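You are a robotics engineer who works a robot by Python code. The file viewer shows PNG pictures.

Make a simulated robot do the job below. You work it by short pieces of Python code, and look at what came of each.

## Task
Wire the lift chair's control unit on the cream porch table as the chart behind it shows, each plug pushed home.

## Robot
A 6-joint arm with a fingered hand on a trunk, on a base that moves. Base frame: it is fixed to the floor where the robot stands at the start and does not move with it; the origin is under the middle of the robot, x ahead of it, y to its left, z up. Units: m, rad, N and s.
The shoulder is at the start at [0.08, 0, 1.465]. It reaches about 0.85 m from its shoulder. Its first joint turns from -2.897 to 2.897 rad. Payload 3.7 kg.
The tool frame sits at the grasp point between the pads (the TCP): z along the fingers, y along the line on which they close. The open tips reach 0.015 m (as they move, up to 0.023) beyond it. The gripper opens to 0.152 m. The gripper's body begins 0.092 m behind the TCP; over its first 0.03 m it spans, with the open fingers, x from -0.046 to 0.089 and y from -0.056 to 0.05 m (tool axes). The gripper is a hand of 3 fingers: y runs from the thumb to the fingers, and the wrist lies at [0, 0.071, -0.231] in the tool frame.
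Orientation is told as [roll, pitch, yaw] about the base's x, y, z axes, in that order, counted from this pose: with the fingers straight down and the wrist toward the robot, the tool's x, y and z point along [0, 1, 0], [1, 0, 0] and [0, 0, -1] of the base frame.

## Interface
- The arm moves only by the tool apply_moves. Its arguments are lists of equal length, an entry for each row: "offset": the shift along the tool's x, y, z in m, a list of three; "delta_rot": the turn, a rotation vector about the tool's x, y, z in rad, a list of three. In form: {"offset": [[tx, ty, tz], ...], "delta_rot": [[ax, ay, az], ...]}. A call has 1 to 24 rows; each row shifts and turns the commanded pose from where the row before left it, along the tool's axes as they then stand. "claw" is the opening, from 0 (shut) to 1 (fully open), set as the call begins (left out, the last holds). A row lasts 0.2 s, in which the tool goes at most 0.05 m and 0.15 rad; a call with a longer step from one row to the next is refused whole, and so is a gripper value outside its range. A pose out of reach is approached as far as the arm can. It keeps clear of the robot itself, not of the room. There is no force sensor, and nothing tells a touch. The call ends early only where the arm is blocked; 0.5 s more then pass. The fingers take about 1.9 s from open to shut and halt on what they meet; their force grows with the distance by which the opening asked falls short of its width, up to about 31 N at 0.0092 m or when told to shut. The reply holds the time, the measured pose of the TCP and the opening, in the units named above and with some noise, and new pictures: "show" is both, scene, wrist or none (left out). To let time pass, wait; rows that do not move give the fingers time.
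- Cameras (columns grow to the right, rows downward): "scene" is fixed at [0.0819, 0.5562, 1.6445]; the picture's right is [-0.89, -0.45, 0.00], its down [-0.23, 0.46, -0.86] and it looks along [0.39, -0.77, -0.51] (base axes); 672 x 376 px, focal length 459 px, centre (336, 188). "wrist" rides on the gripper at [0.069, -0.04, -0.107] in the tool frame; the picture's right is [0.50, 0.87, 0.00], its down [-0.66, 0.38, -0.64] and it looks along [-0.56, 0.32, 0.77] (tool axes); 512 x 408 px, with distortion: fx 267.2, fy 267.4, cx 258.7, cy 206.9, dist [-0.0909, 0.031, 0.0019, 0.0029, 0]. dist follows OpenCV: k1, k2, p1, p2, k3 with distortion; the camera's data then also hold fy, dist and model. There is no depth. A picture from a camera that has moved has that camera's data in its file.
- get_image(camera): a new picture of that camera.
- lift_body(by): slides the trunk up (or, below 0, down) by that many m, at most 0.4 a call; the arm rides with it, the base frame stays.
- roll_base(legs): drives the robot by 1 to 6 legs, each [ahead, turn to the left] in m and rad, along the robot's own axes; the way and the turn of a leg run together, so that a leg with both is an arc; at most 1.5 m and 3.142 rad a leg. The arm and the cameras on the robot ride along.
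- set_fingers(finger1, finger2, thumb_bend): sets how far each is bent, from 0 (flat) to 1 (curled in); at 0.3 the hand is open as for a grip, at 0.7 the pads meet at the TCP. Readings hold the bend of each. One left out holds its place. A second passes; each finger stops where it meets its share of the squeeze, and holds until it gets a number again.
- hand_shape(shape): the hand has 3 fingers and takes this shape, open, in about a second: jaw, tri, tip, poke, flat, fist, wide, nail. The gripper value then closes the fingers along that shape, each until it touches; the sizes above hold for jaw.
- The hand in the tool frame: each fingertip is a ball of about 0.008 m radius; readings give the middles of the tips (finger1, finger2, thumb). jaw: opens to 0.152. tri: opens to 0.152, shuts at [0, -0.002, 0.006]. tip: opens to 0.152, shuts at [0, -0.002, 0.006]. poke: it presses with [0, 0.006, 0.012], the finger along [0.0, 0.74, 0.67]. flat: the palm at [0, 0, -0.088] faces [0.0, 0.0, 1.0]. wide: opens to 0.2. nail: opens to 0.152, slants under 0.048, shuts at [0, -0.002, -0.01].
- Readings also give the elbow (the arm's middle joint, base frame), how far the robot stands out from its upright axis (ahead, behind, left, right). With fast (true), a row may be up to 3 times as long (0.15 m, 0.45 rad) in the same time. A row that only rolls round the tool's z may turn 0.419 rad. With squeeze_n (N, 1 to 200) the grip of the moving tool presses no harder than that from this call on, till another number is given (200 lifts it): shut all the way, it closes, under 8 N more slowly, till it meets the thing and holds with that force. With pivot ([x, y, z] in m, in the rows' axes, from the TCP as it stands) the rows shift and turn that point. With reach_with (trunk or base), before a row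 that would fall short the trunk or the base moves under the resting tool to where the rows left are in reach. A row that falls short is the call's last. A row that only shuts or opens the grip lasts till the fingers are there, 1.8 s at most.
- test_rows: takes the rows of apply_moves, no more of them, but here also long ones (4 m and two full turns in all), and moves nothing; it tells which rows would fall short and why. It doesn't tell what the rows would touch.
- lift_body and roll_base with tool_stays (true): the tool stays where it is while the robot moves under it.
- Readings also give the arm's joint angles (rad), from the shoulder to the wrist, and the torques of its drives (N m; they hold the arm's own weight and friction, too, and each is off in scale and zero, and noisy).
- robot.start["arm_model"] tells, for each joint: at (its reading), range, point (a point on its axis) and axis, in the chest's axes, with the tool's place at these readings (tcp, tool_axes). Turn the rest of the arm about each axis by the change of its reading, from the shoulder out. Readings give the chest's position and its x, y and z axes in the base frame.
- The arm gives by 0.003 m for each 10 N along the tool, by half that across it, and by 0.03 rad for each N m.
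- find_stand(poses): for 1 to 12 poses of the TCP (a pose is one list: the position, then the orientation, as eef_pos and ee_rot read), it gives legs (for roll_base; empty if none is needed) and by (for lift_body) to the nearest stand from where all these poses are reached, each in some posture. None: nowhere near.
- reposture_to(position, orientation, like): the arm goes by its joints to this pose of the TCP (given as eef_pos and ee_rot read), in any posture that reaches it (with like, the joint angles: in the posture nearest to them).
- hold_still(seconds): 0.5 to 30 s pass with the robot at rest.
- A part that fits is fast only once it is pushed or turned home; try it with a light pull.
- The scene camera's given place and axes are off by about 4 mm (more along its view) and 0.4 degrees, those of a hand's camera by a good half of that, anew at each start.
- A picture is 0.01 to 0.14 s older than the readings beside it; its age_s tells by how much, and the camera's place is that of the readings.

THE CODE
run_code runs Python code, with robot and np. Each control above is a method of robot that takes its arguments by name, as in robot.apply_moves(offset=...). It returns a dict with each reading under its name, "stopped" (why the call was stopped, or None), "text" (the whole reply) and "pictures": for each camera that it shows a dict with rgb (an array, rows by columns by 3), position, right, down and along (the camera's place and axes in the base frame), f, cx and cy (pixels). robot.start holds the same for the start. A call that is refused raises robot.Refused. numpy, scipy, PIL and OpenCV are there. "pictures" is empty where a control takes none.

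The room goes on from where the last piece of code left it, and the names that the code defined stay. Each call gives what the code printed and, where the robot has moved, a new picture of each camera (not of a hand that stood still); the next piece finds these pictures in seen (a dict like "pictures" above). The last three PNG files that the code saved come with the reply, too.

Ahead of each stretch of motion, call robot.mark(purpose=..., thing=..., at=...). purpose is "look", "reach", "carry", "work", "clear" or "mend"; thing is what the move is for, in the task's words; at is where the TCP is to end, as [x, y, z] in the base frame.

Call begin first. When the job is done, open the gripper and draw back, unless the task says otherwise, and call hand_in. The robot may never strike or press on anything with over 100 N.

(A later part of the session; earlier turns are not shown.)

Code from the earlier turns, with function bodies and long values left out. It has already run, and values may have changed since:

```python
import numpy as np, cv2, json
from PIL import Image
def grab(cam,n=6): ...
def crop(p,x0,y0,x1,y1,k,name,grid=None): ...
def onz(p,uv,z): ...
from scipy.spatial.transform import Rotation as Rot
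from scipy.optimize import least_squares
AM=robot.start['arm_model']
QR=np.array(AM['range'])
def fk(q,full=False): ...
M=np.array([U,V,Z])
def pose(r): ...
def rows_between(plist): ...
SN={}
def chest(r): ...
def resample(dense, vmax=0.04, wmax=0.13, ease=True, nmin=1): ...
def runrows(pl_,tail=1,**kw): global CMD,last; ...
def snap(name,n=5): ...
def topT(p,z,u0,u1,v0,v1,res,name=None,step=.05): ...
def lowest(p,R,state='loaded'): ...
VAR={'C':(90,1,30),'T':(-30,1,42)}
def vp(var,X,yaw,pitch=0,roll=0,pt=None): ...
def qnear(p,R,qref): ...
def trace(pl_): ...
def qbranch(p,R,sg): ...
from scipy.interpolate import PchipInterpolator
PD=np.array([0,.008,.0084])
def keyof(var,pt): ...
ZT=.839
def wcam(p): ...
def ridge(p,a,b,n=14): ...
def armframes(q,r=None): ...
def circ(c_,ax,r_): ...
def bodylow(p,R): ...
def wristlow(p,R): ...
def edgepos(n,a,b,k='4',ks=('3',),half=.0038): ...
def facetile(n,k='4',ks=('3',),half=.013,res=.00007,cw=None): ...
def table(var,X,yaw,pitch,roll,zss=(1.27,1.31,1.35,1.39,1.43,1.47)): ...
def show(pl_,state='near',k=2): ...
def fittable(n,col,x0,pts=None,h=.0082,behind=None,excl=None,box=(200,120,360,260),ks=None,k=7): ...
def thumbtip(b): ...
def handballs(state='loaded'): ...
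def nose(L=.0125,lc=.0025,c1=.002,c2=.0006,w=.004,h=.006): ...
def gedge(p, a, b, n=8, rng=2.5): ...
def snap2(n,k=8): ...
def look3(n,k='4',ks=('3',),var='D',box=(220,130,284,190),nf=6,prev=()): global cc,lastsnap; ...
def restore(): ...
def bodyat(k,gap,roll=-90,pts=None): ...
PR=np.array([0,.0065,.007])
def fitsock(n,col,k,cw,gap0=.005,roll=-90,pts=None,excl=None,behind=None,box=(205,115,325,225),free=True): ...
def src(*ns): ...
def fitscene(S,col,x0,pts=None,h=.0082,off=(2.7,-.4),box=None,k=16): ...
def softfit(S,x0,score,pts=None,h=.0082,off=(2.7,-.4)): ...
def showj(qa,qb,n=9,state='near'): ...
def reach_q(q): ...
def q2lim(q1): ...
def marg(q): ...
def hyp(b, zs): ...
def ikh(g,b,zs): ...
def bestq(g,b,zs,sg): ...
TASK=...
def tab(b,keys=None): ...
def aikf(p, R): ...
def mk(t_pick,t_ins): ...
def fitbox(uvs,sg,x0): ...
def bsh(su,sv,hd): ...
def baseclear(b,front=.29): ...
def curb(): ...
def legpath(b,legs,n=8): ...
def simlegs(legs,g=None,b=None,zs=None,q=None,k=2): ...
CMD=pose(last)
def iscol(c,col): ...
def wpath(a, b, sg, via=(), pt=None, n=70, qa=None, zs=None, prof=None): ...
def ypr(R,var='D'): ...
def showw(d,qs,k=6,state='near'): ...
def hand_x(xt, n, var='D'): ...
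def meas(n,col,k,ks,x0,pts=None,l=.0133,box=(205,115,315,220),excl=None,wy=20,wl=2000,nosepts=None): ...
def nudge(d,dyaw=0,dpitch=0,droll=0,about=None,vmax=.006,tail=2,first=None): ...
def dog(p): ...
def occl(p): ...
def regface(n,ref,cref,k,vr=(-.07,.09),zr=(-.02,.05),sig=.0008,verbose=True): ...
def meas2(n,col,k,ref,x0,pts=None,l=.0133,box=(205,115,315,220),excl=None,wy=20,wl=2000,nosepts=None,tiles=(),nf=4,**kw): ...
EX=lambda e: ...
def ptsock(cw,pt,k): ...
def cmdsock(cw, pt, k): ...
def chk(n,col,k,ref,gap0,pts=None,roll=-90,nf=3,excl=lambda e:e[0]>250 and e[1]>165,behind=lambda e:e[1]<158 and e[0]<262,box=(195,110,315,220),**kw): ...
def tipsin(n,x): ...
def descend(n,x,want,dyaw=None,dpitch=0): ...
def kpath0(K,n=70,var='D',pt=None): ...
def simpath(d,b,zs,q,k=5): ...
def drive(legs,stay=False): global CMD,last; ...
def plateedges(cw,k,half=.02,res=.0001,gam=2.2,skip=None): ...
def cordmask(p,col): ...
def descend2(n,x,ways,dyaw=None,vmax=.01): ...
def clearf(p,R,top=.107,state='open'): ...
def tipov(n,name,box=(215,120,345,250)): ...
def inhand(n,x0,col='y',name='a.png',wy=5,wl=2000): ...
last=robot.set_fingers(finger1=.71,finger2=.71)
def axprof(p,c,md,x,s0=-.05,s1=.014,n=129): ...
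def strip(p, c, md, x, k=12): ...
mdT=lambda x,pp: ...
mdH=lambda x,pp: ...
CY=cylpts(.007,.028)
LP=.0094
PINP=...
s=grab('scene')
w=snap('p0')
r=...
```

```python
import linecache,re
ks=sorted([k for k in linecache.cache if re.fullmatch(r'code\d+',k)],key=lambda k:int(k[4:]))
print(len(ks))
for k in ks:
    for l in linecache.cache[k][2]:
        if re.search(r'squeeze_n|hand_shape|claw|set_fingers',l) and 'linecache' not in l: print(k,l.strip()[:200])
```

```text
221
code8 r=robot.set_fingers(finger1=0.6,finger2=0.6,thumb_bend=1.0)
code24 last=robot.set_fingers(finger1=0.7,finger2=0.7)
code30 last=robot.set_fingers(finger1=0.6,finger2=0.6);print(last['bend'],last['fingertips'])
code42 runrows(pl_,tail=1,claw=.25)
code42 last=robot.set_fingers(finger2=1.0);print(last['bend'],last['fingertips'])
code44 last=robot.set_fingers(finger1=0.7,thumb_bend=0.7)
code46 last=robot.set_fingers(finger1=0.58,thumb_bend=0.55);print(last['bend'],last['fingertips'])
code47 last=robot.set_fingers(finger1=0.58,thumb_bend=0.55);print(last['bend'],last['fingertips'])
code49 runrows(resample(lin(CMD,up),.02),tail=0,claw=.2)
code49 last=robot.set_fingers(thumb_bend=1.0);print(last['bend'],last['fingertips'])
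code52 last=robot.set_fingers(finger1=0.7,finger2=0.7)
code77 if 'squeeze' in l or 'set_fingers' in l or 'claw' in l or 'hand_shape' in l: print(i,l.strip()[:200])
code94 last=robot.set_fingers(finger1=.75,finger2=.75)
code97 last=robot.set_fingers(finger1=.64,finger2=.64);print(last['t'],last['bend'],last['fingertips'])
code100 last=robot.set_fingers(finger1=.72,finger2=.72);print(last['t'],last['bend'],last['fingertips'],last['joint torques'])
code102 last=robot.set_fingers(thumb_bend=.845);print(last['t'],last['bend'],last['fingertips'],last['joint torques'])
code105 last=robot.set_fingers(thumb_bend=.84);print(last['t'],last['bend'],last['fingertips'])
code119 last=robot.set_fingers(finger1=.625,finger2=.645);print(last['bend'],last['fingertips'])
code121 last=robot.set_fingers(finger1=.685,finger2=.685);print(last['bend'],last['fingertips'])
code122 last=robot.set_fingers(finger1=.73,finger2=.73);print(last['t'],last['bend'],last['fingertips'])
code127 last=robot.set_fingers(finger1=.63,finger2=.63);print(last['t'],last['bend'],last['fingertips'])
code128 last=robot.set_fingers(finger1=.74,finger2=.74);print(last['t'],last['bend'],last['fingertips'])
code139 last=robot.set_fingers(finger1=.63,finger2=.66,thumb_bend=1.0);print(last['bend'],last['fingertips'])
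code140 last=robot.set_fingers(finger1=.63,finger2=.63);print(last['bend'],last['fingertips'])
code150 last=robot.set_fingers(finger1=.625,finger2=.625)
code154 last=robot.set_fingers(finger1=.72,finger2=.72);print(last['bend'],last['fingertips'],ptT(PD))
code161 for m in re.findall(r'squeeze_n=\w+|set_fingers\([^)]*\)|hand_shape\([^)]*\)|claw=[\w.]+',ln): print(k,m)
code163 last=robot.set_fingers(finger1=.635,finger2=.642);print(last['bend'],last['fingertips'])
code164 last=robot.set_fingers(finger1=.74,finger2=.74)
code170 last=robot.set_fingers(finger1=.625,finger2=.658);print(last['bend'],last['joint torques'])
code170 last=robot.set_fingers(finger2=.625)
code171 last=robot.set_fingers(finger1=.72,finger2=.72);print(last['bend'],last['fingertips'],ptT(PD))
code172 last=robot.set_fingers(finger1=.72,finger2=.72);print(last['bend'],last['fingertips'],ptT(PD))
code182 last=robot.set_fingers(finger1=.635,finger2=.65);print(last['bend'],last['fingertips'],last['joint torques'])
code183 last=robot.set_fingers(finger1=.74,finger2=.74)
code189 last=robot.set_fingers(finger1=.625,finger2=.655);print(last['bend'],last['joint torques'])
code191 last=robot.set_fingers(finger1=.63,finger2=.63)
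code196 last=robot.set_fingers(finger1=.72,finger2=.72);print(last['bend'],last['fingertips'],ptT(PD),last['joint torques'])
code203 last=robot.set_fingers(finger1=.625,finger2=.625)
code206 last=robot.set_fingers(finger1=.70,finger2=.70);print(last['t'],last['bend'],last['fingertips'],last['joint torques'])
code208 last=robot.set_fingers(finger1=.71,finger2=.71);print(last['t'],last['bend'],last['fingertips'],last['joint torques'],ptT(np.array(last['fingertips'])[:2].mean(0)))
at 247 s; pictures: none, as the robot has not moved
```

```python
b=curb();print(b,QR)
def fam(g,zs,b=None):
    b=curb() if b is None else b
    o=[]
    for q in ikh(g,b,zs):
        o.append(('L' if q[4]+q[6]>0 else 'R')+('+' if q[5]>0 else '-')+f'{min(marg(q),q[3]-.3):5.2f} '+str(np.round(q[[0,1,3,4,5,6]],2)))
    return o
for nm,X,yaws in(('y2',(.945,.155,.85),(45,55,65)),('y1',(.83,-.25,.85),(-75,-90)),('s1',(.98,.0085,.893),(0,)),('BB',(.98,.179,.893),(0,15))):
    for yw in yaws:
        for pit in(0,-10,-20):
            for zs in(1.308,1.40):
                print(nm,yw,pit,zs,fam(vp('D',X,yw,pit,0,PD),zs))
```

```text
(np.float64(0.3787862487207764), np.float64(-0.23469686359225617), np.float64(81.74712436429323)) [[-2.862  2.862]
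 [-1.152  2.164]
 [ 0.     0.   ]
 [ 0.035  2.566]
 [-2.862  2.862]
 [-2.007  0.96 ]
 [-3.002  3.002]]
y2 45 0 1.308 ['R+ 0.49 [ 1.04  0.47  1.15 -2.17  0.47 -1.  ]', 'L- 0.85 [ 1.04  0.47  1.15  0.97 -0.47  2.14]']
y2 45 0 1.4 ['R+ 0.19 [ 1.04  0.63  0.49 -1.07  0.44 -2.2 ]', 'L- 0.19 [ 1.04  0.63  0.49  2.07 -0.44  0.94]']
y2 45 -10 1.308 ['R+ 0.35 [ 1.01  0.57  1.11 -2.51  0.61 -0.68]', 'L- 0.54 [ 1.01  0.57  1.11  0.63 -0.61  2.46]']
y2 45 -10 1.4 ['R+ 0.18 [ 1.01  0.7   0.48 -1.64  0.34 -1.64]', 'L- 0.18 [ 1.01  0.7   0.48  1.5  -0.34  1.5 ]']
y2 45 -20 1.308 ['R+ 0.17 [ 0.99  0.69  0.97 -2.7   0.73 -0.53]', 'L- 0.39 [ 0.99  0.69  0.97  0.45 -0.73  2.61]']
y2 45 -20 1.4 []
y2 55 0 1.308 ['R+ 0.29 [ 1.1   0.54  1.04 -1.92  0.67 -1.28]', 'L- 0.74 [ 1.1   0.54  1.04  1.22 -0.67  1.86]']
y2 55 0 1.4 []
y2 55 -10 1.308 ['R+ 0.22 [ 1.07  0.62  1.01 -2.25  0.74 -1.  ]', 'L- 0.71 [ 1.07  0.62  1.01  0.89 -0.74  2.15]']
y2 55 -10 1.4 []
y2 55 -20 1.308 ['R+ 0.15 [ 1.03  0.74  0.88 -2.47  0.81 -0.83]', 'L- 0.58 [ 1.03  0.74  0.88  0.67 -0.81  2.32]']
y2 55 -20 1.4 []
y2 65 0 1.308 ['R+ 0.10 [ 1.15  0.64  0.85 -1.78  0.86 -1.49]', 'L- 0.55 [ 1.15  0.64  0.85  1.36 -0.86  1.65]']
y2 65 0 1.4 []
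y2 65 -10 1.308 ['R+ 0.08 [ 1.11  0.71  0.84 -2.06  0.88 -1.25]', 'L- 0.54 [ 1.11  0.71  0.84  1.08 -0.88  1.89]']
y2 65 -10 1.4 []
y2 65 -20 1.308 ['R+ 0.06 [ 1.06  0.82  0.73 -2.29  0.9  -1.1 ]', 'L- 0.43 [ 1.06  0.82  0.73  0.86 -0.9   2.05]']
y2 65 -20 1.4 []
y1 -75 0 1.308 ['L+-0.62 [1.19 0.31 1.42 1.78 1.58 1.41]', 'R- 0.42 [ 1.19  0.31  1.42 -1.36 -1.58 -1.73]']
y1 -75 0 1.4 ['L+-0.54 [1.19 0.36 0.98 1.77 1.5  1.79]', 'R- 0.50 [ 1.19  0.36  0.98 -1.37 -1.5  -1.35]']
y1 -75 -10 1.308 ['L+-0.63 [1.26 0.32 1.52 1.97 1.59 1.28]', 'R- 0.42 [ 1.26  0.32  1.52 -1.18 -1.59 -1.86]']
y1 -75 -10 1.4 ['L+-0.49 [1.26 0.33 1.15 1.95 1.45 1.62]', 'R- 0.56 [ 1.26  0.33  1.15 -1.19 -1.45 -1.53]']
y1 -75 -20 1.308 ['L+-0.66 [1.34 0.35 1.58 2.15 1.62 1.18]', 'R- 0.39 [ 1.34  0.35  1.58 -0.99 -1.62 -1.97]']
y1 -75 -20 1.4 ['L+-0.47 [1.34 0.33 1.25 2.14 1.43 1.46]', 'R- 0.58 [ 1.34  0.33  1.25 -1.   -1.43 -1.68]']
y1 -90 0 1.308 ['L+-0.84 [1.2  0.48 1.14 1.77 1.8  1.57]', 'R- 0.20 [ 1.2   0.48  1.14 -1.37 -1.8  -1.57]']
y1 -90 0 1.4 ['L+-0.71 [1.2  0.65 0.46 1.86 1.67 2.08]', 'R- 0.16 [ 1.2   0.65  0.46 -1.28 -1.67 -1.07]']
y1 -90 -10 1.308 ['L+-0.83 [1.26 0.46 1.3  1.93 1.79 1.46]', 'R- 0.22 [ 1.26  0.46  1.3  -1.21 -1.79 -1.69]']
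y1 -90 -10 1.4 ['L+-0.68 [1.26 0.51 0.86 1.98 1.64 1.82]', 'R- 0.36 [ 1.26  0.51  0.86 -1.16 -1.64 -1.32]']
y1 -90 -20 1.308 ['L+-0.84 [1.34 0.45 1.41 2.09 1.8  1.37]', 'R- 0.21 [ 1.34  0.45  1.41 -1.05 -1.8  -1.78]']
y1 -90 -20 1.4 ['L+-0.65 [1.34 0.46 1.05 2.13 1.61 1.67]', 'R- 0.40 [ 1.34  0.46  1.05 -1.01 -1.61 -1.47]']
s1 0 0 1.308 ['L+ 0.34 [1.03 0.4  1.44 2.44 0.62 0.69]', 'R- 0.55 [ 1.03  0.4   1.44 -0.71 -0.62 -2.45]']
s1 0 0 1.4 ['L+ 0.55 [1.03 0.41 1.07 1.89 0.41 1.31]', 'R- 0.77 [ 1.03  0.41  1.07 -1.25 -0.41 -1.83]']
s1 0 -10 1.308 ['L+ 0.17 [1.06 0.5  1.4  2.65 0.79 0.5 ]', 'R- 0.36 [ 1.06  0.5   1.4  -0.49 -0.79 -2.64]']
s1 0 -10 1.4 ['L+ 0.45 [1.06 0.49 1.05 2.38 0.51 0.83]', 'R- 0.70 [ 1.06  0.49  1.05 -0.76 -0.51 -2.31]']
s1 0 -20 1.308 ['L+ 0.01 [1.08 0.62 1.28 2.78 0.95 0.41]', 'R- 0.27 [ 1.08  0.62  1.28 -0.36 -0.95 -2.74]']
s1 0 -20 1.4 ['L+ 0.23 [1.08 0.61 0.95 2.64 0.63 0.61]', 'R- 0.47 [ 1.08  0.61  0.95 -0.51 -0.63 -2.53]']
BB 0 0 1.308 ['L+ 0.23 [0.72 0.73 0.84 1.89 0.73 1.33]', 'R- 0.54 [ 0.72  0.73  0.84 -1.25 -0.73 -1.81]']
BB 0 0 1.4 []
BB 0 -10 1.308 ['L+ 0.19 [0.76 0.83 0.76 2.16 0.77 1.11]', 'R- 0.46 [ 0.76  0.83  0.76 -0.98 -0.77 -2.04]']
BB 0 -10 1.4 []
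BB 0 -20 1.308 ['L+ 0.19 [0.79 1.01 0.49 2.33 0.76 1.02]', 'R- 0.19 [ 0.79  1.01  0.49 -0.81 -0.76 -2.12]']
BB 0 -20 1.4 []
BB 15 0 1.308 ['L+ 0.49 [0.81 0.62 1.06 2.3  0.47 0.86]', 'R- 0.72 [ 0.81  0.62  1.06 -0.84 -0.47 -2.28]']
BB 15 0 1.4 ['L+ 0.02 [0.81 0.8  0.32 1.01 0.41 2.25]', 'R- 0.02 [ 0.81  0.8   0.32 -2.13 -0.41 -0.89]']
BB 15 -10 1.308 ['L+ 0.29 [0.83 0.73 0.97 2.58 0.61 0.61]', 'R- 0.47 [ 0.83  0.73  0.97 -0.57 -0.61 -2.53]']
BB 15 -10 1.4 []
BB 15 -20 1.308 ['L+ 0.15 [0.85 0.89 0.75 2.72 0.69 0.51]', 'R- 0.37 [ 0.85  0.89  0.75 -0.42 -0.69 -2.64]']
BB 15 -20 1.4 []
at 247 s; pictures: none, as the robot has not moved
```

```python
def jpath(ts,Xs,Ws,n=120,pt=None,q0=None):
    pt=PD if pt is None else pt;c,A=chest(last)
    sx=PchipInterpolator(ts,np.array(Xs,float));sw=PchipInterpolator(ts,np.array(Ws,float))
    q=np.array(last['joint angles'] if q0 is None else q0,float);out=[];qs=[]
    for t in np.linspace(0,1,n):
        q[4:]=sw(t);X=M.T@sx(t)
        def f(y):
            q[[0,1,3]]=y;p,R=fk(q);return c+A@(p+R@pt)-X
        o=least_squares(f,q[[0,1,3]].copy());f(o.x);p,R=fk(q);out.append((c+A@p,A@R));qs.append(q.copy())
    return out,np.array(qs)
q0=qnear(*CMD,np.array(last['joint angles']));print(q0)
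gH=vp('D',(.83,-.20,.945),-75,-10,0,PD);qH=qbranch(*gH,-1);print(qH,marg(qH))
ts=[0,.16,.32,.56,.8,1]
Xs=[keyof('D',PD)[:3],(.915,.15,.965),(.90,.09,1.015),(.88,-.02,1.03),(.85,-.13,1.0),(.83,-.20,.945)]
Ws=[q0[4:],(2.05,.45,.95),(1.5,-.05,.55),(.35,-.6,-.45),(-.8,-1.2,-1.45),qH[4:]]
d,qs=jpath(ts,Xs,Ws);d[0]=CMD;d[-1]=gH
for (p,R),q in list(zip(d,qs))[::7]+[(d[-1],qs[-1])]:
    print(np.round(q[[0,1,3,4,5,6]],2),round(marg(q),2),np.round(M@(p+R@PD),3),min(round(v*1e3) for v in lowest(p,R,'near').values()),clearf(p,R,.107,'near'))
pl=resample(d,.04,.14);print(len(pl))
```

```text
[0.805 0.61  0.    1.145 2.375 0.698 1.03 ]
[ 1.139  0.433  0.     1.714 -0.488 -1.172  2.796] 0.2055413714164258
[-0.12  0.88  0.78  2.38  0.7   1.03] 0.26 [0.962 0.177 0.895] 45 {'fing': 35, 'thumb': 22, 'b': 65, 'c': 61, 'w': 97}
[-0.16  0.89  0.8   2.28  0.63  1.02] 0.33 [0.835 0.108 0.997] 149 {'fing': 153, 'thumb': 160, 'b': 189, 'c': 236, 'w': 213}
[-0.18  0.91  0.83  2.15  0.53  0.98] 0.43 [0.82  0.099 1.018] 170 {'fing': 173, 'thumb': 189, 'b': 215, 'c': 270, 'w': 239}
[-0.19  0.92  0.87  2.01  0.41  0.93] 0.55 [0.802 0.082 1.043] 194 {'fing': 197, 'thumb': 222, 'b': 240, 'c': 308, 'w': 266}
[-0.15  0.94  0.95  1.82  0.23  0.81] 0.73 [0.774 0.053 1.075] 225 {'fing': 231, 'thumb': 262, 'b': 271, 'c': 354, 'w': 299}
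[-0.04  0.96  1.03  1.6   0.03  0.63] 0.93 [0.749 0.024 1.1  ] 249 {'fing': 261, 'thumb': 295, 'b': 295, 'c': 391, 'w': 324}
[ 0.08  0.96  1.07  1.36 -0.13  0.44] 1.03 [0.737 0.003 1.11 ] 258 {'fing': 270, 'thumb': 307, 'b': 301, 'c': 406, 'w': 330}
[ 0.21  0.96  1.04  1.09 -0.27  0.21] 1.01 [ 0.739 -0.013  1.111] 258 {'fing': 265, 'thumb': 302, 'b': 293, 'c': 404, 'w': 322}
[ 0.33  0.95  0.99  0.8  -0.4  -0.05] 0.96 [ 0.756 -0.025  1.102] 247 {'fing': 246, 'thumb': 282, 'b': 275, 'c': 387, 'w': 304}
[ 0.42  0.94  0.95  0.5  -0.53 -0.32] 0.92 [ 0.785 -0.036  1.085] 231 {'fing': 220, 'thumb': 251, 'b': 252, 'c': 361, 'w': 282}
[ 0.46  0.93  0.93  0.2  -0.68 -0.58] 0.89 [ 0.819 -0.048  1.063] 209 {'fing': 185, 'thumb': 213, 'b': 225, 'c': 329, 'w': 258}
[ 0.45  0.91  0.91 -0.16 -0.86 -0.9 ] 0.87 [ 0.855 -0.064  1.033] 182 {'fing': 142, 'thumb': 170, 'b': 195, 'c': 290, 'w': 230}
[ 0.41  0.69  1.38 -0.52 -1.05 -1.2 ] 0.96 [ 0.862 -0.089  1.016] 170 {'fing': 136, 'thumb': 164, 'b': 208, 'c': 285, 'w': 241}
[ 0.38  0.6   1.51 -0.75 -1.18 -1.41] 0.83 [ 0.854 -0.115  1.006] 157 {'fing': 140, 'thumb': 167, 'b': 214, 'c': 288, 'w': 247}
[ 0.4   0.54  1.57 -0.8  -1.2  -1.37] 0.81 [ 0.847 -0.139  0.996] 146 {'fing': 143, 'thumb': 168, 'b': 215, 'c': 291, 'w': 249}
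[ 0.29  0.39  1.66 -0.77 -1.2  -0.54] 0.81 [ 0.841 -0.161  0.982] 129 {'fing': 158, 'thumb': 170, 'b': 229, 'c': 273, 'w': 258}
[ 0.15  0.74  0.52 -0.68 -1.19  0.95] 0.48 [ 0.826 -0.181  0.972] 64 {'fing': 131, 'thumb': 166, 'b': 143, 'c': 160, 'w': 136}
[ 0.46  0.75  0.98 -0.49 -1.17  2.8 ] 0.21 [ 0.83  -0.2    0.945] 99 {'fing': 135, 'thumb': 168, 'b': 165, 'c': 258, 'w': 195}
[ 0.46  0.75  0.98 -0.49 -1.17  2.8 ] 0.21 [ 0.83  -0.2    0.945] 99 {'fing': 135, 'thumb': 168, 'b': 165, 'c': 258, 'w': 195}
74
at 247 s; pictures: none, as the robot has not moved
```

```python
q0=np.array(AM['at'])
# names that helper functions read as globals: never to be overwritten
import types
GUSED=set()
def _nm(co):
    GUSED.update(co.co_names)
    for c_ in co.co_consts:
        if isinstance(c_,types.CodeType): _nm(c_)
for v_ in list(globals().values()):
    if isinstance(v_,types.FunctionType) and v_.__code__.co_filename.startswith('code'): _nm(v_.__code__)
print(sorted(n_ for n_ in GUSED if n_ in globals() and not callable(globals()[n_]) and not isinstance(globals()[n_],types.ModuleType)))
qa_=qnear(*CMD,np.array(last['joint angles']));print(qa_)
gH=vp('D',(.83,-.20,.945),-75,-10,0,PD);qH=qbranch(*gH,-1);print(qH,marg(qH))
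Ws=[qa_[4:],(2.05,.45,.95),(1.5,-.05,.55),(.35,-.6,-.45),(-.8,-1.2,-1.45),qH[4:]]
d,qs=jpath(ts,Xs,Ws);d[0]=CMD;d[-1]=gH
for (p,R),q in list(zip(d,qs))[::7]+[(d[-1],qs[-1])]:
    print(np.round(q[[0,1,3,4,5,6]],2),round(marg(q),2),np.round(M@(p+R@PD),3),min(round(v*1e3) for v in lowest(p,R,'near').values()),clearf(p,R,.107,'near'))
pl=resample(d,.04,.14);print(len(pl))
```

```text
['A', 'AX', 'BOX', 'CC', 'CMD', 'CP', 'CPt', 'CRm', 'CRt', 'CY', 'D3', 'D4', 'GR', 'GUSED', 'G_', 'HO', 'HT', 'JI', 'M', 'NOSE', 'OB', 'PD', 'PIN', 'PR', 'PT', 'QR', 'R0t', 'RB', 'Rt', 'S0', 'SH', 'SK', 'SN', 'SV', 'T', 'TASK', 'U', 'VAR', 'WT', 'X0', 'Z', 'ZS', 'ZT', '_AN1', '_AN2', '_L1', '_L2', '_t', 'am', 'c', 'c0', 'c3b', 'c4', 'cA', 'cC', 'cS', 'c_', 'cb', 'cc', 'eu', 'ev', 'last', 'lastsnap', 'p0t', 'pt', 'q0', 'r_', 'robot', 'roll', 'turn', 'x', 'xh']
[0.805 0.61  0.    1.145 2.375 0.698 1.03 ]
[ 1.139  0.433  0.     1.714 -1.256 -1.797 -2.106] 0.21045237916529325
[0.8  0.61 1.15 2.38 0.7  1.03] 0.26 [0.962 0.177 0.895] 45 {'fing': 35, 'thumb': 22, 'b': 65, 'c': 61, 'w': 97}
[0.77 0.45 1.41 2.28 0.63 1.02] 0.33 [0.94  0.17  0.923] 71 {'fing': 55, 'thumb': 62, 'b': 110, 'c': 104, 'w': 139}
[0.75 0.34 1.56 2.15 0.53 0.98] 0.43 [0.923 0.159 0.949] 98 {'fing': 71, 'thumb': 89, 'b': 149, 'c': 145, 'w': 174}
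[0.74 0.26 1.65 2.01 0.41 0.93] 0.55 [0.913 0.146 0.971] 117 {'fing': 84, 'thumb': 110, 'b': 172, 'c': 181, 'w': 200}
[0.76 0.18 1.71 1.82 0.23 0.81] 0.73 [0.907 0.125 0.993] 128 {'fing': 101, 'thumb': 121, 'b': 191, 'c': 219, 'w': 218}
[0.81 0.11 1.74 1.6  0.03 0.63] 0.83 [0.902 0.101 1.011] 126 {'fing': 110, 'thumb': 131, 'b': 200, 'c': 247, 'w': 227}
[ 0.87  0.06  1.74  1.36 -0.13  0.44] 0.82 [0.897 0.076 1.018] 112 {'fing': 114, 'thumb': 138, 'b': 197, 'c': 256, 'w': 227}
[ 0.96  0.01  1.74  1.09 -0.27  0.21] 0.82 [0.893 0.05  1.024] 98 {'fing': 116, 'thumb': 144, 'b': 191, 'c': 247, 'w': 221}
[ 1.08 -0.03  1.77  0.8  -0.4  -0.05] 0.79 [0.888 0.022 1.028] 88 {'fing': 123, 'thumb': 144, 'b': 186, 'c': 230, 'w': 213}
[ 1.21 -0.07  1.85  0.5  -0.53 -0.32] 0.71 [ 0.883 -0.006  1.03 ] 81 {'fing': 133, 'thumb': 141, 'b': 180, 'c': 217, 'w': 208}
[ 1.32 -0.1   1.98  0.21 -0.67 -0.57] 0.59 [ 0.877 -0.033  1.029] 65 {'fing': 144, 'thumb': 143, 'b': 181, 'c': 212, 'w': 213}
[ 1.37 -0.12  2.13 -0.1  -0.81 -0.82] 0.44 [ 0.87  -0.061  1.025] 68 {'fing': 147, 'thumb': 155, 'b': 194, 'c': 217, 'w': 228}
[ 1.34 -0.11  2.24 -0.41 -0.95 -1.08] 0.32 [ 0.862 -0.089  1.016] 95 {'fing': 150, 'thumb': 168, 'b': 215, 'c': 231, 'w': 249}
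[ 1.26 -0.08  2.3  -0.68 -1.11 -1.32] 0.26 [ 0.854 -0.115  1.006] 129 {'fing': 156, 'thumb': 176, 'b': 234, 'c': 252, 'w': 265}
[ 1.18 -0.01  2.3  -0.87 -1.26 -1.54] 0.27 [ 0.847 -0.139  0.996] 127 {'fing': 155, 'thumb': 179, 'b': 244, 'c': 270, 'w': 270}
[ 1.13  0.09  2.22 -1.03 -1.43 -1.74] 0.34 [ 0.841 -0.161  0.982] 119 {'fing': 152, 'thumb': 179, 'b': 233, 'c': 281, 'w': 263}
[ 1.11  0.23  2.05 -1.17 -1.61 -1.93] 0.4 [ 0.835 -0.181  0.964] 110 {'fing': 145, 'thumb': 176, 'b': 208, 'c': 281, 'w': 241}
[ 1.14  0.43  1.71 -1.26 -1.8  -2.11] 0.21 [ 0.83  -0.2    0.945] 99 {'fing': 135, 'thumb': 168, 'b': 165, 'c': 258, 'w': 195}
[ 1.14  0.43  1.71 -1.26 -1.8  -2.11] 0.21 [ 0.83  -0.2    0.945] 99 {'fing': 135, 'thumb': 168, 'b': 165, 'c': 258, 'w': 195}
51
at 247 s; pictures: none, as the robot has not moved
```

```python
Xs=[keyof('D',PD)[:3],(.915,.15,.965),(.90,.09,1.02),(.895,-.02,1.045),(.86,-.13,1.005),(.83,-.20,.945)]
d,qs=jpath(ts,Xs,Ws);d[0]=CMD;d[-1]=gH
print(min(marg(q) for q in qs),[min(round(v*1e3) for v in lowest(p,R,'near').values()) for p,R in d[::8]])
pl=resample(d,.04,.145);print(len(pl))
idx=np.round(np.linspace(0,len(pl)-1,25)).astype(int)
o_,ro_=rows_between([pl[i] for i in idx])
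print(robot.test_rows(offset=o_,delta_rot=ro_)['text'])
m_,qq=trace(pl);print(m_,np.round(np.abs(np.diff(qq,axis=0)).max(0),2));print(np.round(qq[8:22][:,4:],2).tolist())
```

```text
0.21045237916529325 [45, 75, 105, 123, 130, 120, 105, 98, 94, 74, 86, 120, 133, 123, 111]
50
every row is in reach
fingertips at the last pose, as now bent (base frame): [[0.735, -0.412, 0.947], [0.759, -0.412, 0.947], [0.747, -0.37, 0.979]]
0.21045237916529325 [0.03 0.1  0.   0.16 0.14 0.08 0.12]
[[1.79, 0.19, 0.78], [1.72, 0.13, 0.72], [1.65, 0.06, 0.66], [1.64, 0.0, 0.54], [1.5, -0.05, 0.55], [1.42, -0.1, 0.49], [1.35, -0.14, 0.43], [1.27, -0.18, 0.37], [1.2, -0.22, 0.3], [1.13, -0.26, 0.24], [1.05, -0.29, 0.17], [0.98, -0.32, 0.11], [0.9, -0.35, 0.04], [0.83, -0.39, -0.03]]
at 247 s; pictures: scene, wrist
```

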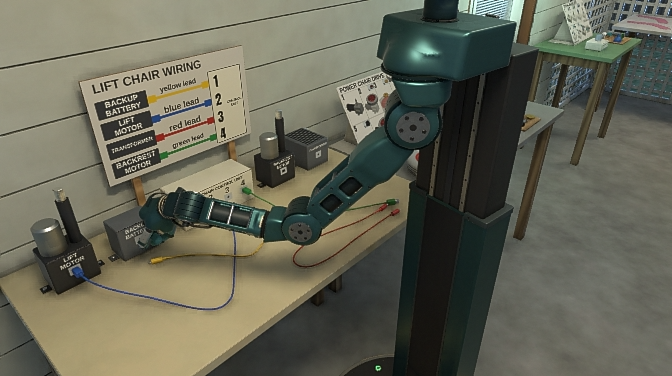

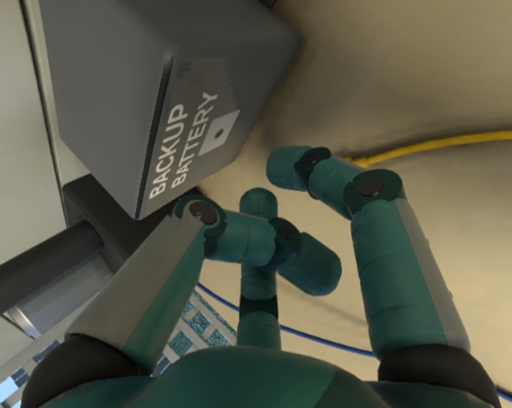

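```python
robot.mark(purpose='reach',thing='yellow lead plug for socket 1',at=gH[0].tolist())
runrows(pl[:25],tail=0);PLrest=pl[24:]
s=grab('scene');SN['sA']=s;crop(s,200,150,420,290,5,'s.png',10)
```

```text
t 252.5 err mm(uvz) [-2.5 -0.6 -1.7] rot deg [-0.17 -0.01 -0.06] q [1.175, -0.031, 0.0, 1.82, 0.597, -0.487, -0.227]
at 253 s; pictures: scene, wrist, s.png
```

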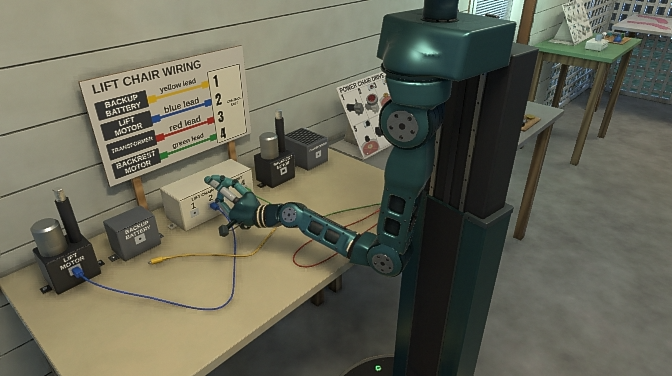

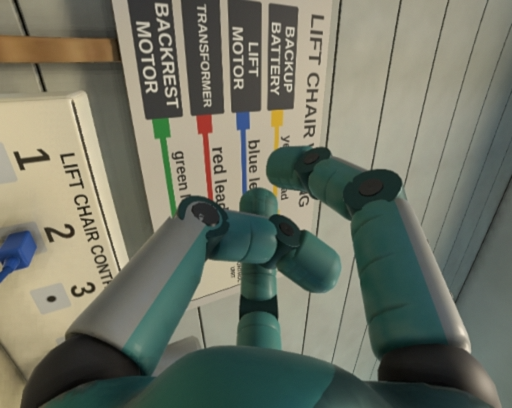

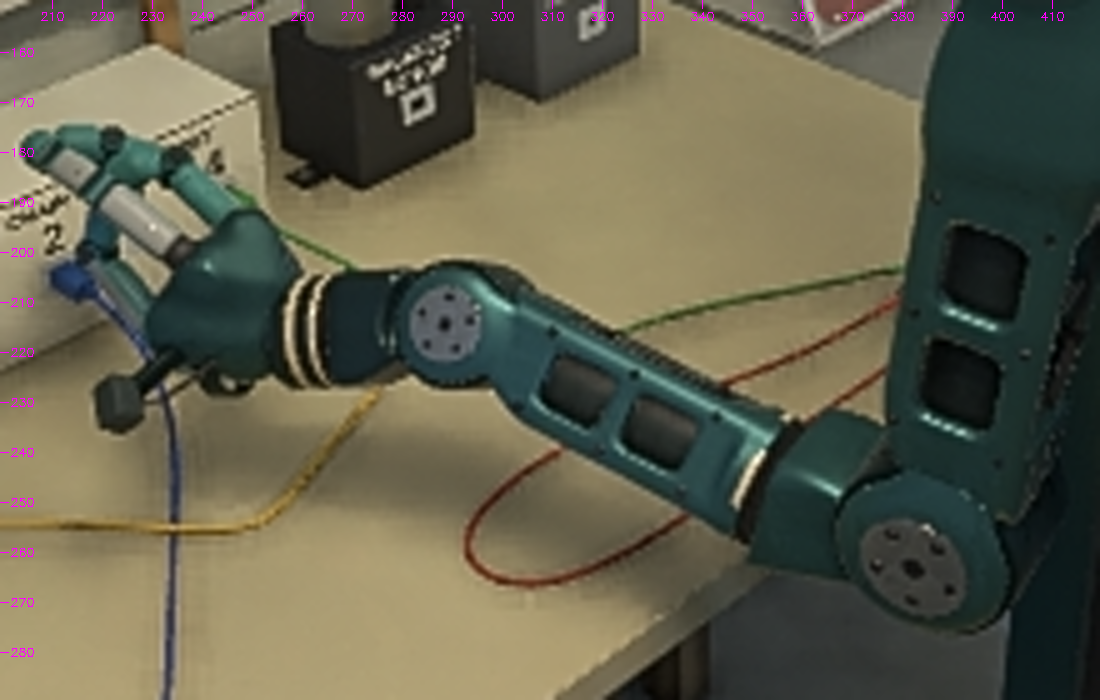

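```python
i0=int(np.argmin([np.linalg.norm(p-CMD[0])+Rot.from_matrix(R.T@CMD[1]).magnitude() for p,R in d]))
pl2=resample([CMD]+d[i0+1:],.04,.148,ease=False);print(len(pl2))
runrows(pl2,tail=0)
w=snap('p1');Image.fromarray(cv2.resize(w['rgb'],None,fx=2,fy=2,interpolation=cv2.INTER_CUBIC)).save('w.png')
s=grab('scene');SN['sB']=s;crop(s,200,150,420,290,5,'s.png',10)
```

```text
25
t 257.8 err mm(uvz) [-1.2 -2.1  1. ] rot deg [-0.14  0.22  0.02] q [1.141, 0.426, 0.0, 1.73, -1.26, -1.798, -2.119]
at 258 s; pictures: scene, wrist, w.png, s.png
```

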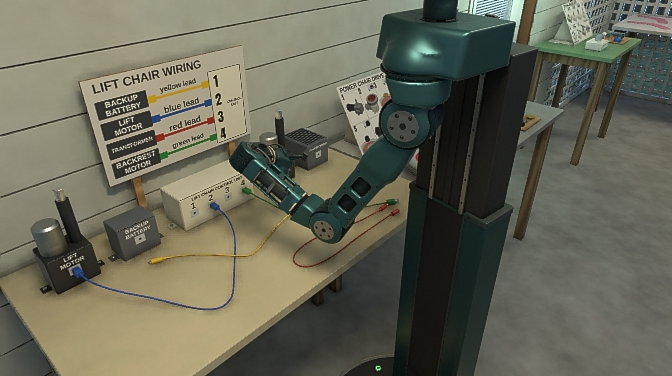

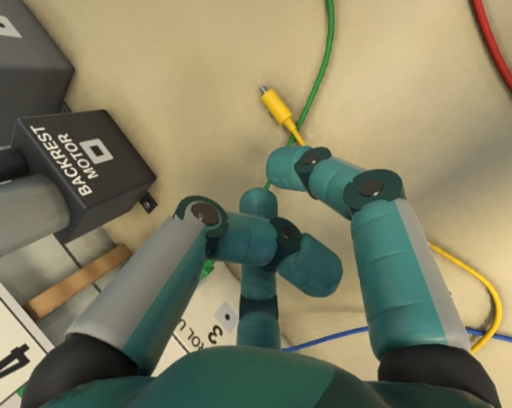

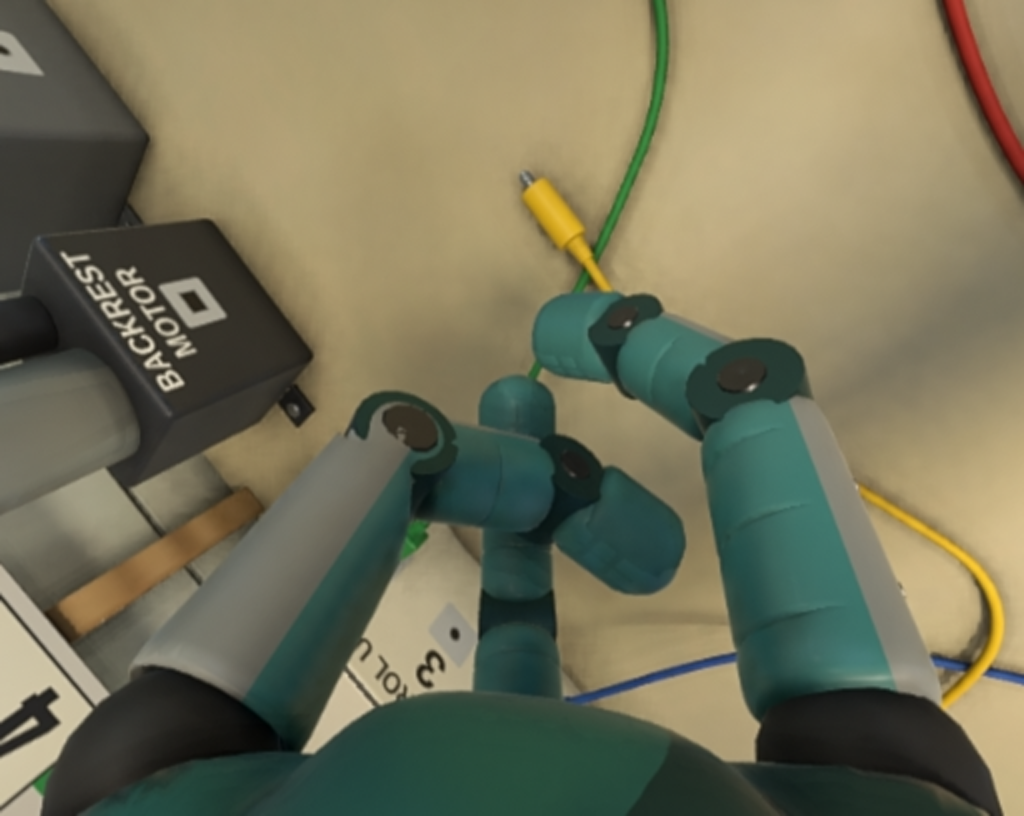

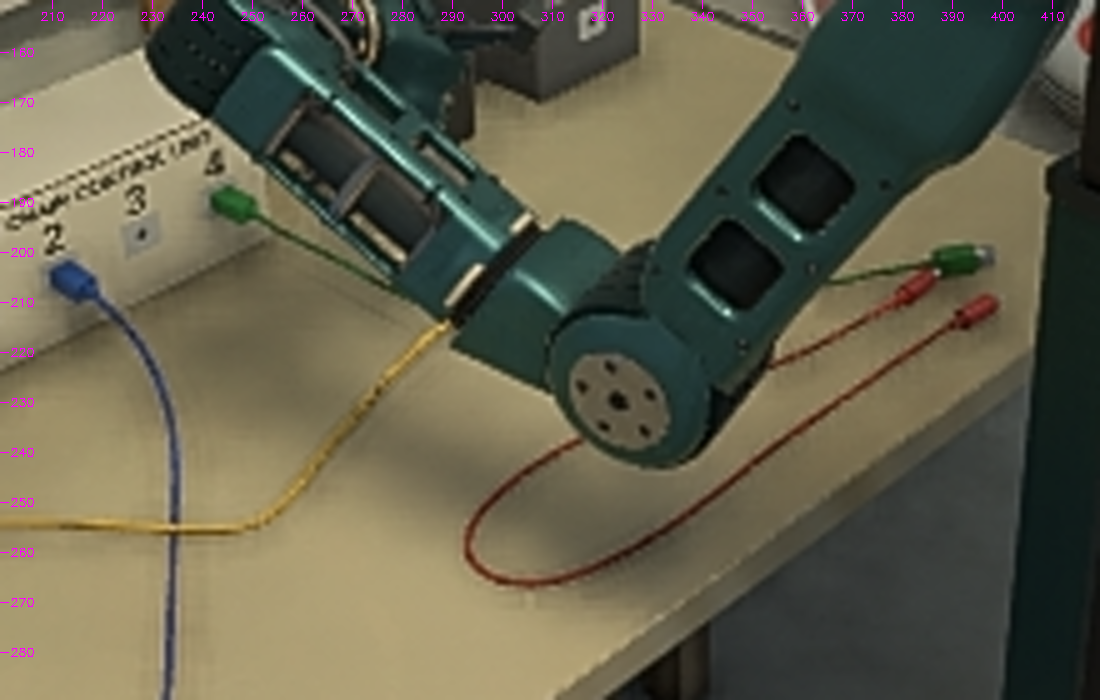

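```python
cw_=wcam(SN['p1']);print(M@onz(cw_,(266,92),ZT+.007),M@onz(cw_,(286,121),ZT+.007),M@onz(cw_,(295,132),ZT+.007))
topT(cw_,ZT+.007,.74,.92,-.36,-.16,.00025,'t.png',.02)
crop(SN['p1'],240,70,330,160,10,'c.png',10)
print(np.round(CY.min(0),4),np.round(CY.max(0),4),LP,PINP.max(0))
```

```text
[ 0.833 -0.265  0.846] [ 0.834 -0.235  0.846] [ 0.833 -0.223  0.846]
[-0.028 -0.007 -0.007] [0.    0.007 0.007] 0.0094 [0.009 0.003 0.003]
at 258 s; pictures: t.png, c.png
```

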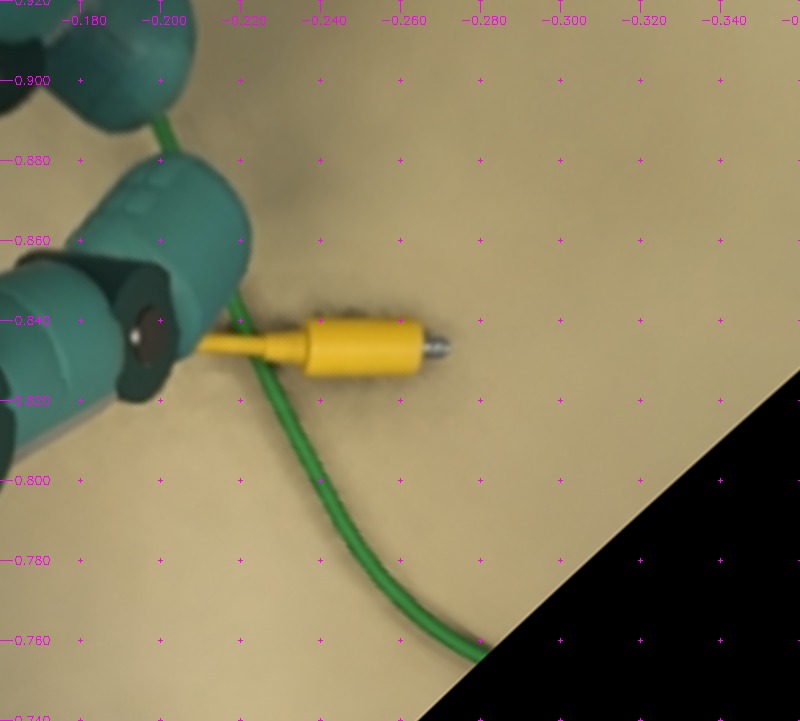

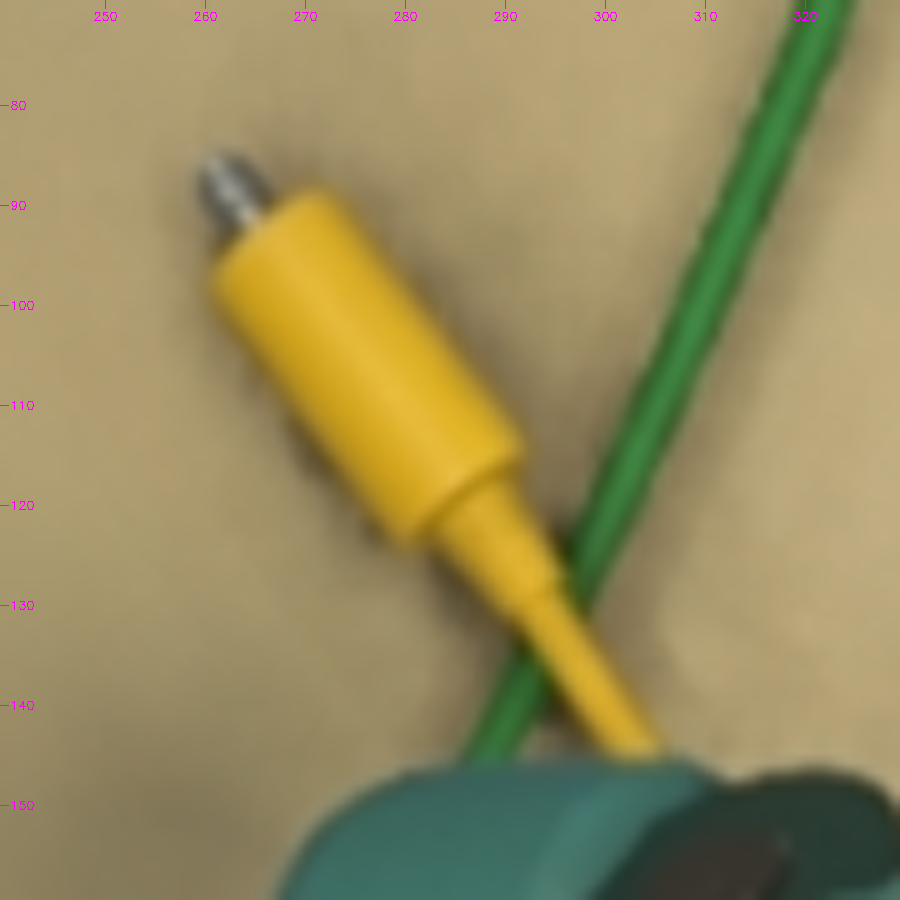

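```python
for n_,p_ in SN.items():
    r__=p_.get('r')
    if r__:
        pp,R=pose(r__);tp=np.array(r__['fingertips'])
        h=[(pp+R@t_)[2]-ZT for t_ in tp[:2]]
        if min(h)<.02: print(n_,r__['t'],np.round(M@(pp+R@PD),4),ypr(R),'h',np.round(np.array(h)*1e3,1),r__.get('bend'),np.round(tp[:2].ravel()*1e3,1),'gap',round(np.linalg.norm(tp[0]-tp[1])*1e3,1),r__['joint torques'][1:4:2])
ims=[]
for n_ in('n5','o2','o5','o6'):
    crop(SN[n_],215,125,325,235,5,'x.png');ims.append(np.array(Image.open('x.png')))
Image.fromarray(np.vstack([np.hstack(ims[:2]),np.hstack(ims[2:])])).save('c.png')
```

```text
b1 13.4 [ 0.774 -0.226  0.85 ] [-90.2 -67.7  -0.3] h [14.9 15.6] [0.6, 0.6, 1.0] [ 23.1  13.6   6.6 -23.2  13.9   5.8] gap 46.3 [6.79, 6.26]
b2 14.1 [ 0.773 -0.227  0.846] [-90.2 -67.7  -0.3] h [11.5 12.2] [0.6, 0.6, 1.0] [ 23.1  13.6   6.6 -23.2  13.9   5.8] gap 46.3 [6.41, 6.47]
b3 15.2 [ 0.773 -0.228  0.851] [-89.7 -68.1   0.3] h [9.3 9.2] [0.63, 0.64, 1.0] [ 14.5   8.3  11.3 -14.    8.3  11.4] gap 28.5 [3.23, 2.43]
c2 20.9 [ 0.879 -0.382  0.854] [-179.1  -68.     0.8] h [11.2 11.3] [0.64, 0.64, 0.99] [ 11.9   7.   12.2 -12.8   6.9  12.1] gap 24.7 [9.15, 5.38]
c3 22.1 [ 0.877 -0.383  0.854] [-179.3  -67.9    0.7] h [19.2 18.5] [0.6, 0.6, 1.0] [ 24.   13.9   6.5 -23.7  13.4   7.2] gap 47.7 [10.56, 6.18]
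d1 27.1 [ 0.752 -0.502  0.846] [ 90.2 -68.3   0.3] h [12.3 12.3] [0.6, 0.6, 0.99] [ 24.   14.6   6.4 -23.3  13.7   5.9] gap 47.3 [10.24, 6.45]
e1 39.8 [ 0.776 -0.498  0.842] [-33.8 -11.5 -36.3] h [17.4 62. ] [0.6, 1.0, 0.37] [ 23.5  12.4   6.   18.5 -11.2 -47.4] gap 58.6 [7.06, 7.0]
e2 40.5 [ 0.777 -0.498  0.841] [-33.7 -11.5 -36.2] h [15.8 60.6] [0.6, 1.0, 0.37] [ 23.5  12.4   6.   18.5 -11.2 -47.4] gap 58.6 [7.17, 6.52]
e3 41.8 [ 0.777 -0.499  0.842] [-33.8 -11.3 -36.4] h [10.5 61.9] [0.61, 1.0, 0.9] [ 18.9  10.6  12.   18.2 -11.2 -48.1] gap 63.9 [5.93, 5.04]
f0 45.0 [ 0.778 -0.493  0.844] [-33.7 -11.4 -36.2] h [19.8 64.2] [0.57, 1.0, 0.38] [ 28.2  16.1   7.2  18.2 -11.2 -48.1] gap 62.5 [6.43, 6.96]
f2 51.4 [ 0.775 -0.506  0.851] [-74.7  -0.1  -0.1] h [11.7 11.2] [0.62, 0.62, 1.0] [ 19.7  10.6   6.4 -19.9  11.9   5.9] gap 39.6 [7.3, 6.91]
f3 52.1 [ 0.775 -0.514  0.849] [-74.7  -0.1  -0.1] h [10.4 10.3] [0.63, 0.63, 1.0] [ 19.7  10.6   6.4 -20.6  11.3   5.9] gap 40.3 [6.15, 6.74]
f4 53.2 [ 0.775 -0.514  0.85 ] [-74.8  -0.1  -0.2] h [10.5 11.2] [0.65, 0.65, 1.0] [ 14.4   8.3   8.8 -13.9   8.    8. ] gap 28.3 [6.55, 6.64]
h1 86.3 [ 0.935 -0.164  0.853] [-17.9   6.9  -0.3] h [13.6 14.6] [0.63, 0.64, 1.0] [ 17.9  10.5   6.8 -18.    9.9   5.7] gap 35.9 [3.08, 7.09]
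h2 87.7 [ 0.933 -0.161  0.852] [-14.1  16.    0. ] h [12. 13.] [0.64, 0.64, 1.0] [ 16.7  10.2   6.8 -17.4   9.9   5.6] gap 34.1 [2.25, 7.15]
h3 88.8 [ 0.933 -0.162  0.852] [-14.1  16.   -0. ] h [13.5 12.6] [0.66, 0.65, 1.0] [ 12.    7.3   8.4 -13.6   7.6   9.4] gap 25.6 [2.43, 6.9]
h4 89.7 [ 0.932 -0.162  0.853] [-14.1  16.   -0. ] h [14.8 13.5] [0.66, 0.65, 0.91] [ 12.    7.3   8.4 -12.7   8.3   9.1] gap 24.7 [2.04, 6.36]
k1 163.2 [0.693 0.109 0.852] [84.   4.1 -0. ] h [12.2 12.7] [0.62, 0.62, 0.99] [ 20.4  11.3   6.9 -19.9  12.1   5.5] gap 40.3 [4.95, 6.45]
k2 164.8 [0.692 0.11  0.852] [84.1  4.1  0. ] h [13.3 13.5] [0.66, 0.66, 1.0] [ 12.4   7.4   7.9 -12.8   6.9   8. ] gap 25.2 [5.34, 6.2]
m1 189.2 [0.648 0.115 0.852] [83.6  9.  -0. ] h [11.7 11.5] [0.62, 0.62, 1.0] [ 20.4  12.1   6.  -20.2  11.4   7. ] gap 40.6 [2.92, 6.27]
m2 190.2 [0.649 0.115 0.852] [83.5  9.   0. ] h [14.5 13.8] [0.66, 0.66, 1.0] [ 12.7   7.2   7.6 -11.9   7.2   8.7] gap 24.6 [3.35, 5.82]
n3 222.4 [ 0.789 -0.228  0.851] [71.8  1.1 -0.2] h [14. 11.] [0.64, 0.63, 1.0] [ 18.3   9.6   5.  -18.7  10.8   7.7] gap 37.1 [10.05, 4.39]
n4 223.8 [ 0.786 -0.231  0.851] [71.7  1.  -0. ] h [12.3 10.6] [0.63, 0.63, 1.0] [ 18.9  10.2   6.1 -18.7  10.8   7.7] gap 37.6 [11.63, 5.64]
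n5 225.5 [ 0.787 -0.232  0.85 ] [71.6  1.  -0. ] h [11.6 11.3] [0.66, 0.65, 1.0] [ 11.1   5.3   9.7 -13.5   8.2   7.7] gap 24.9 [9.88, 4.47]
o1 238.0 [0.945 0.156 0.851] [61.5  0.  -0.3] h [11.7 11.8] [0.63, 0.63, 1.0] [ 19.2  11.2   6.5 -20.6  11.4   5.9] gap 39.8 [12.44, 4.69]
o2 238.9 [0.946 0.156 0.851] [61.3  0.2 -0.4] h [11.9 12. ] [0.65, 0.65, 1.0] [ 13.9   8.6   8.5 -14.4   8.6   8.1] gap 28.3 [11.56, 5.11]
o4 241.3 [0.945 0.153 0.852] [61.3  0.  -0.2] h [11.7 11.1] [0.65, 0.64, 1.0] [ 12.1   6.8  11.2 -13.    7.9  11. ] gap 25.1 [13.04, 6.29]
o5 242.9 [0.945 0.154 0.85 ] [61.3  0.  -0.3] h [10.9 10.7] [0.65, 0.65, 0.99] [ 12.9   7.8   9.  -13.9   6.9   9.7] gap 26.8 [12.83, 5.89]
at 258 s; pictures: x.png, c.png
```

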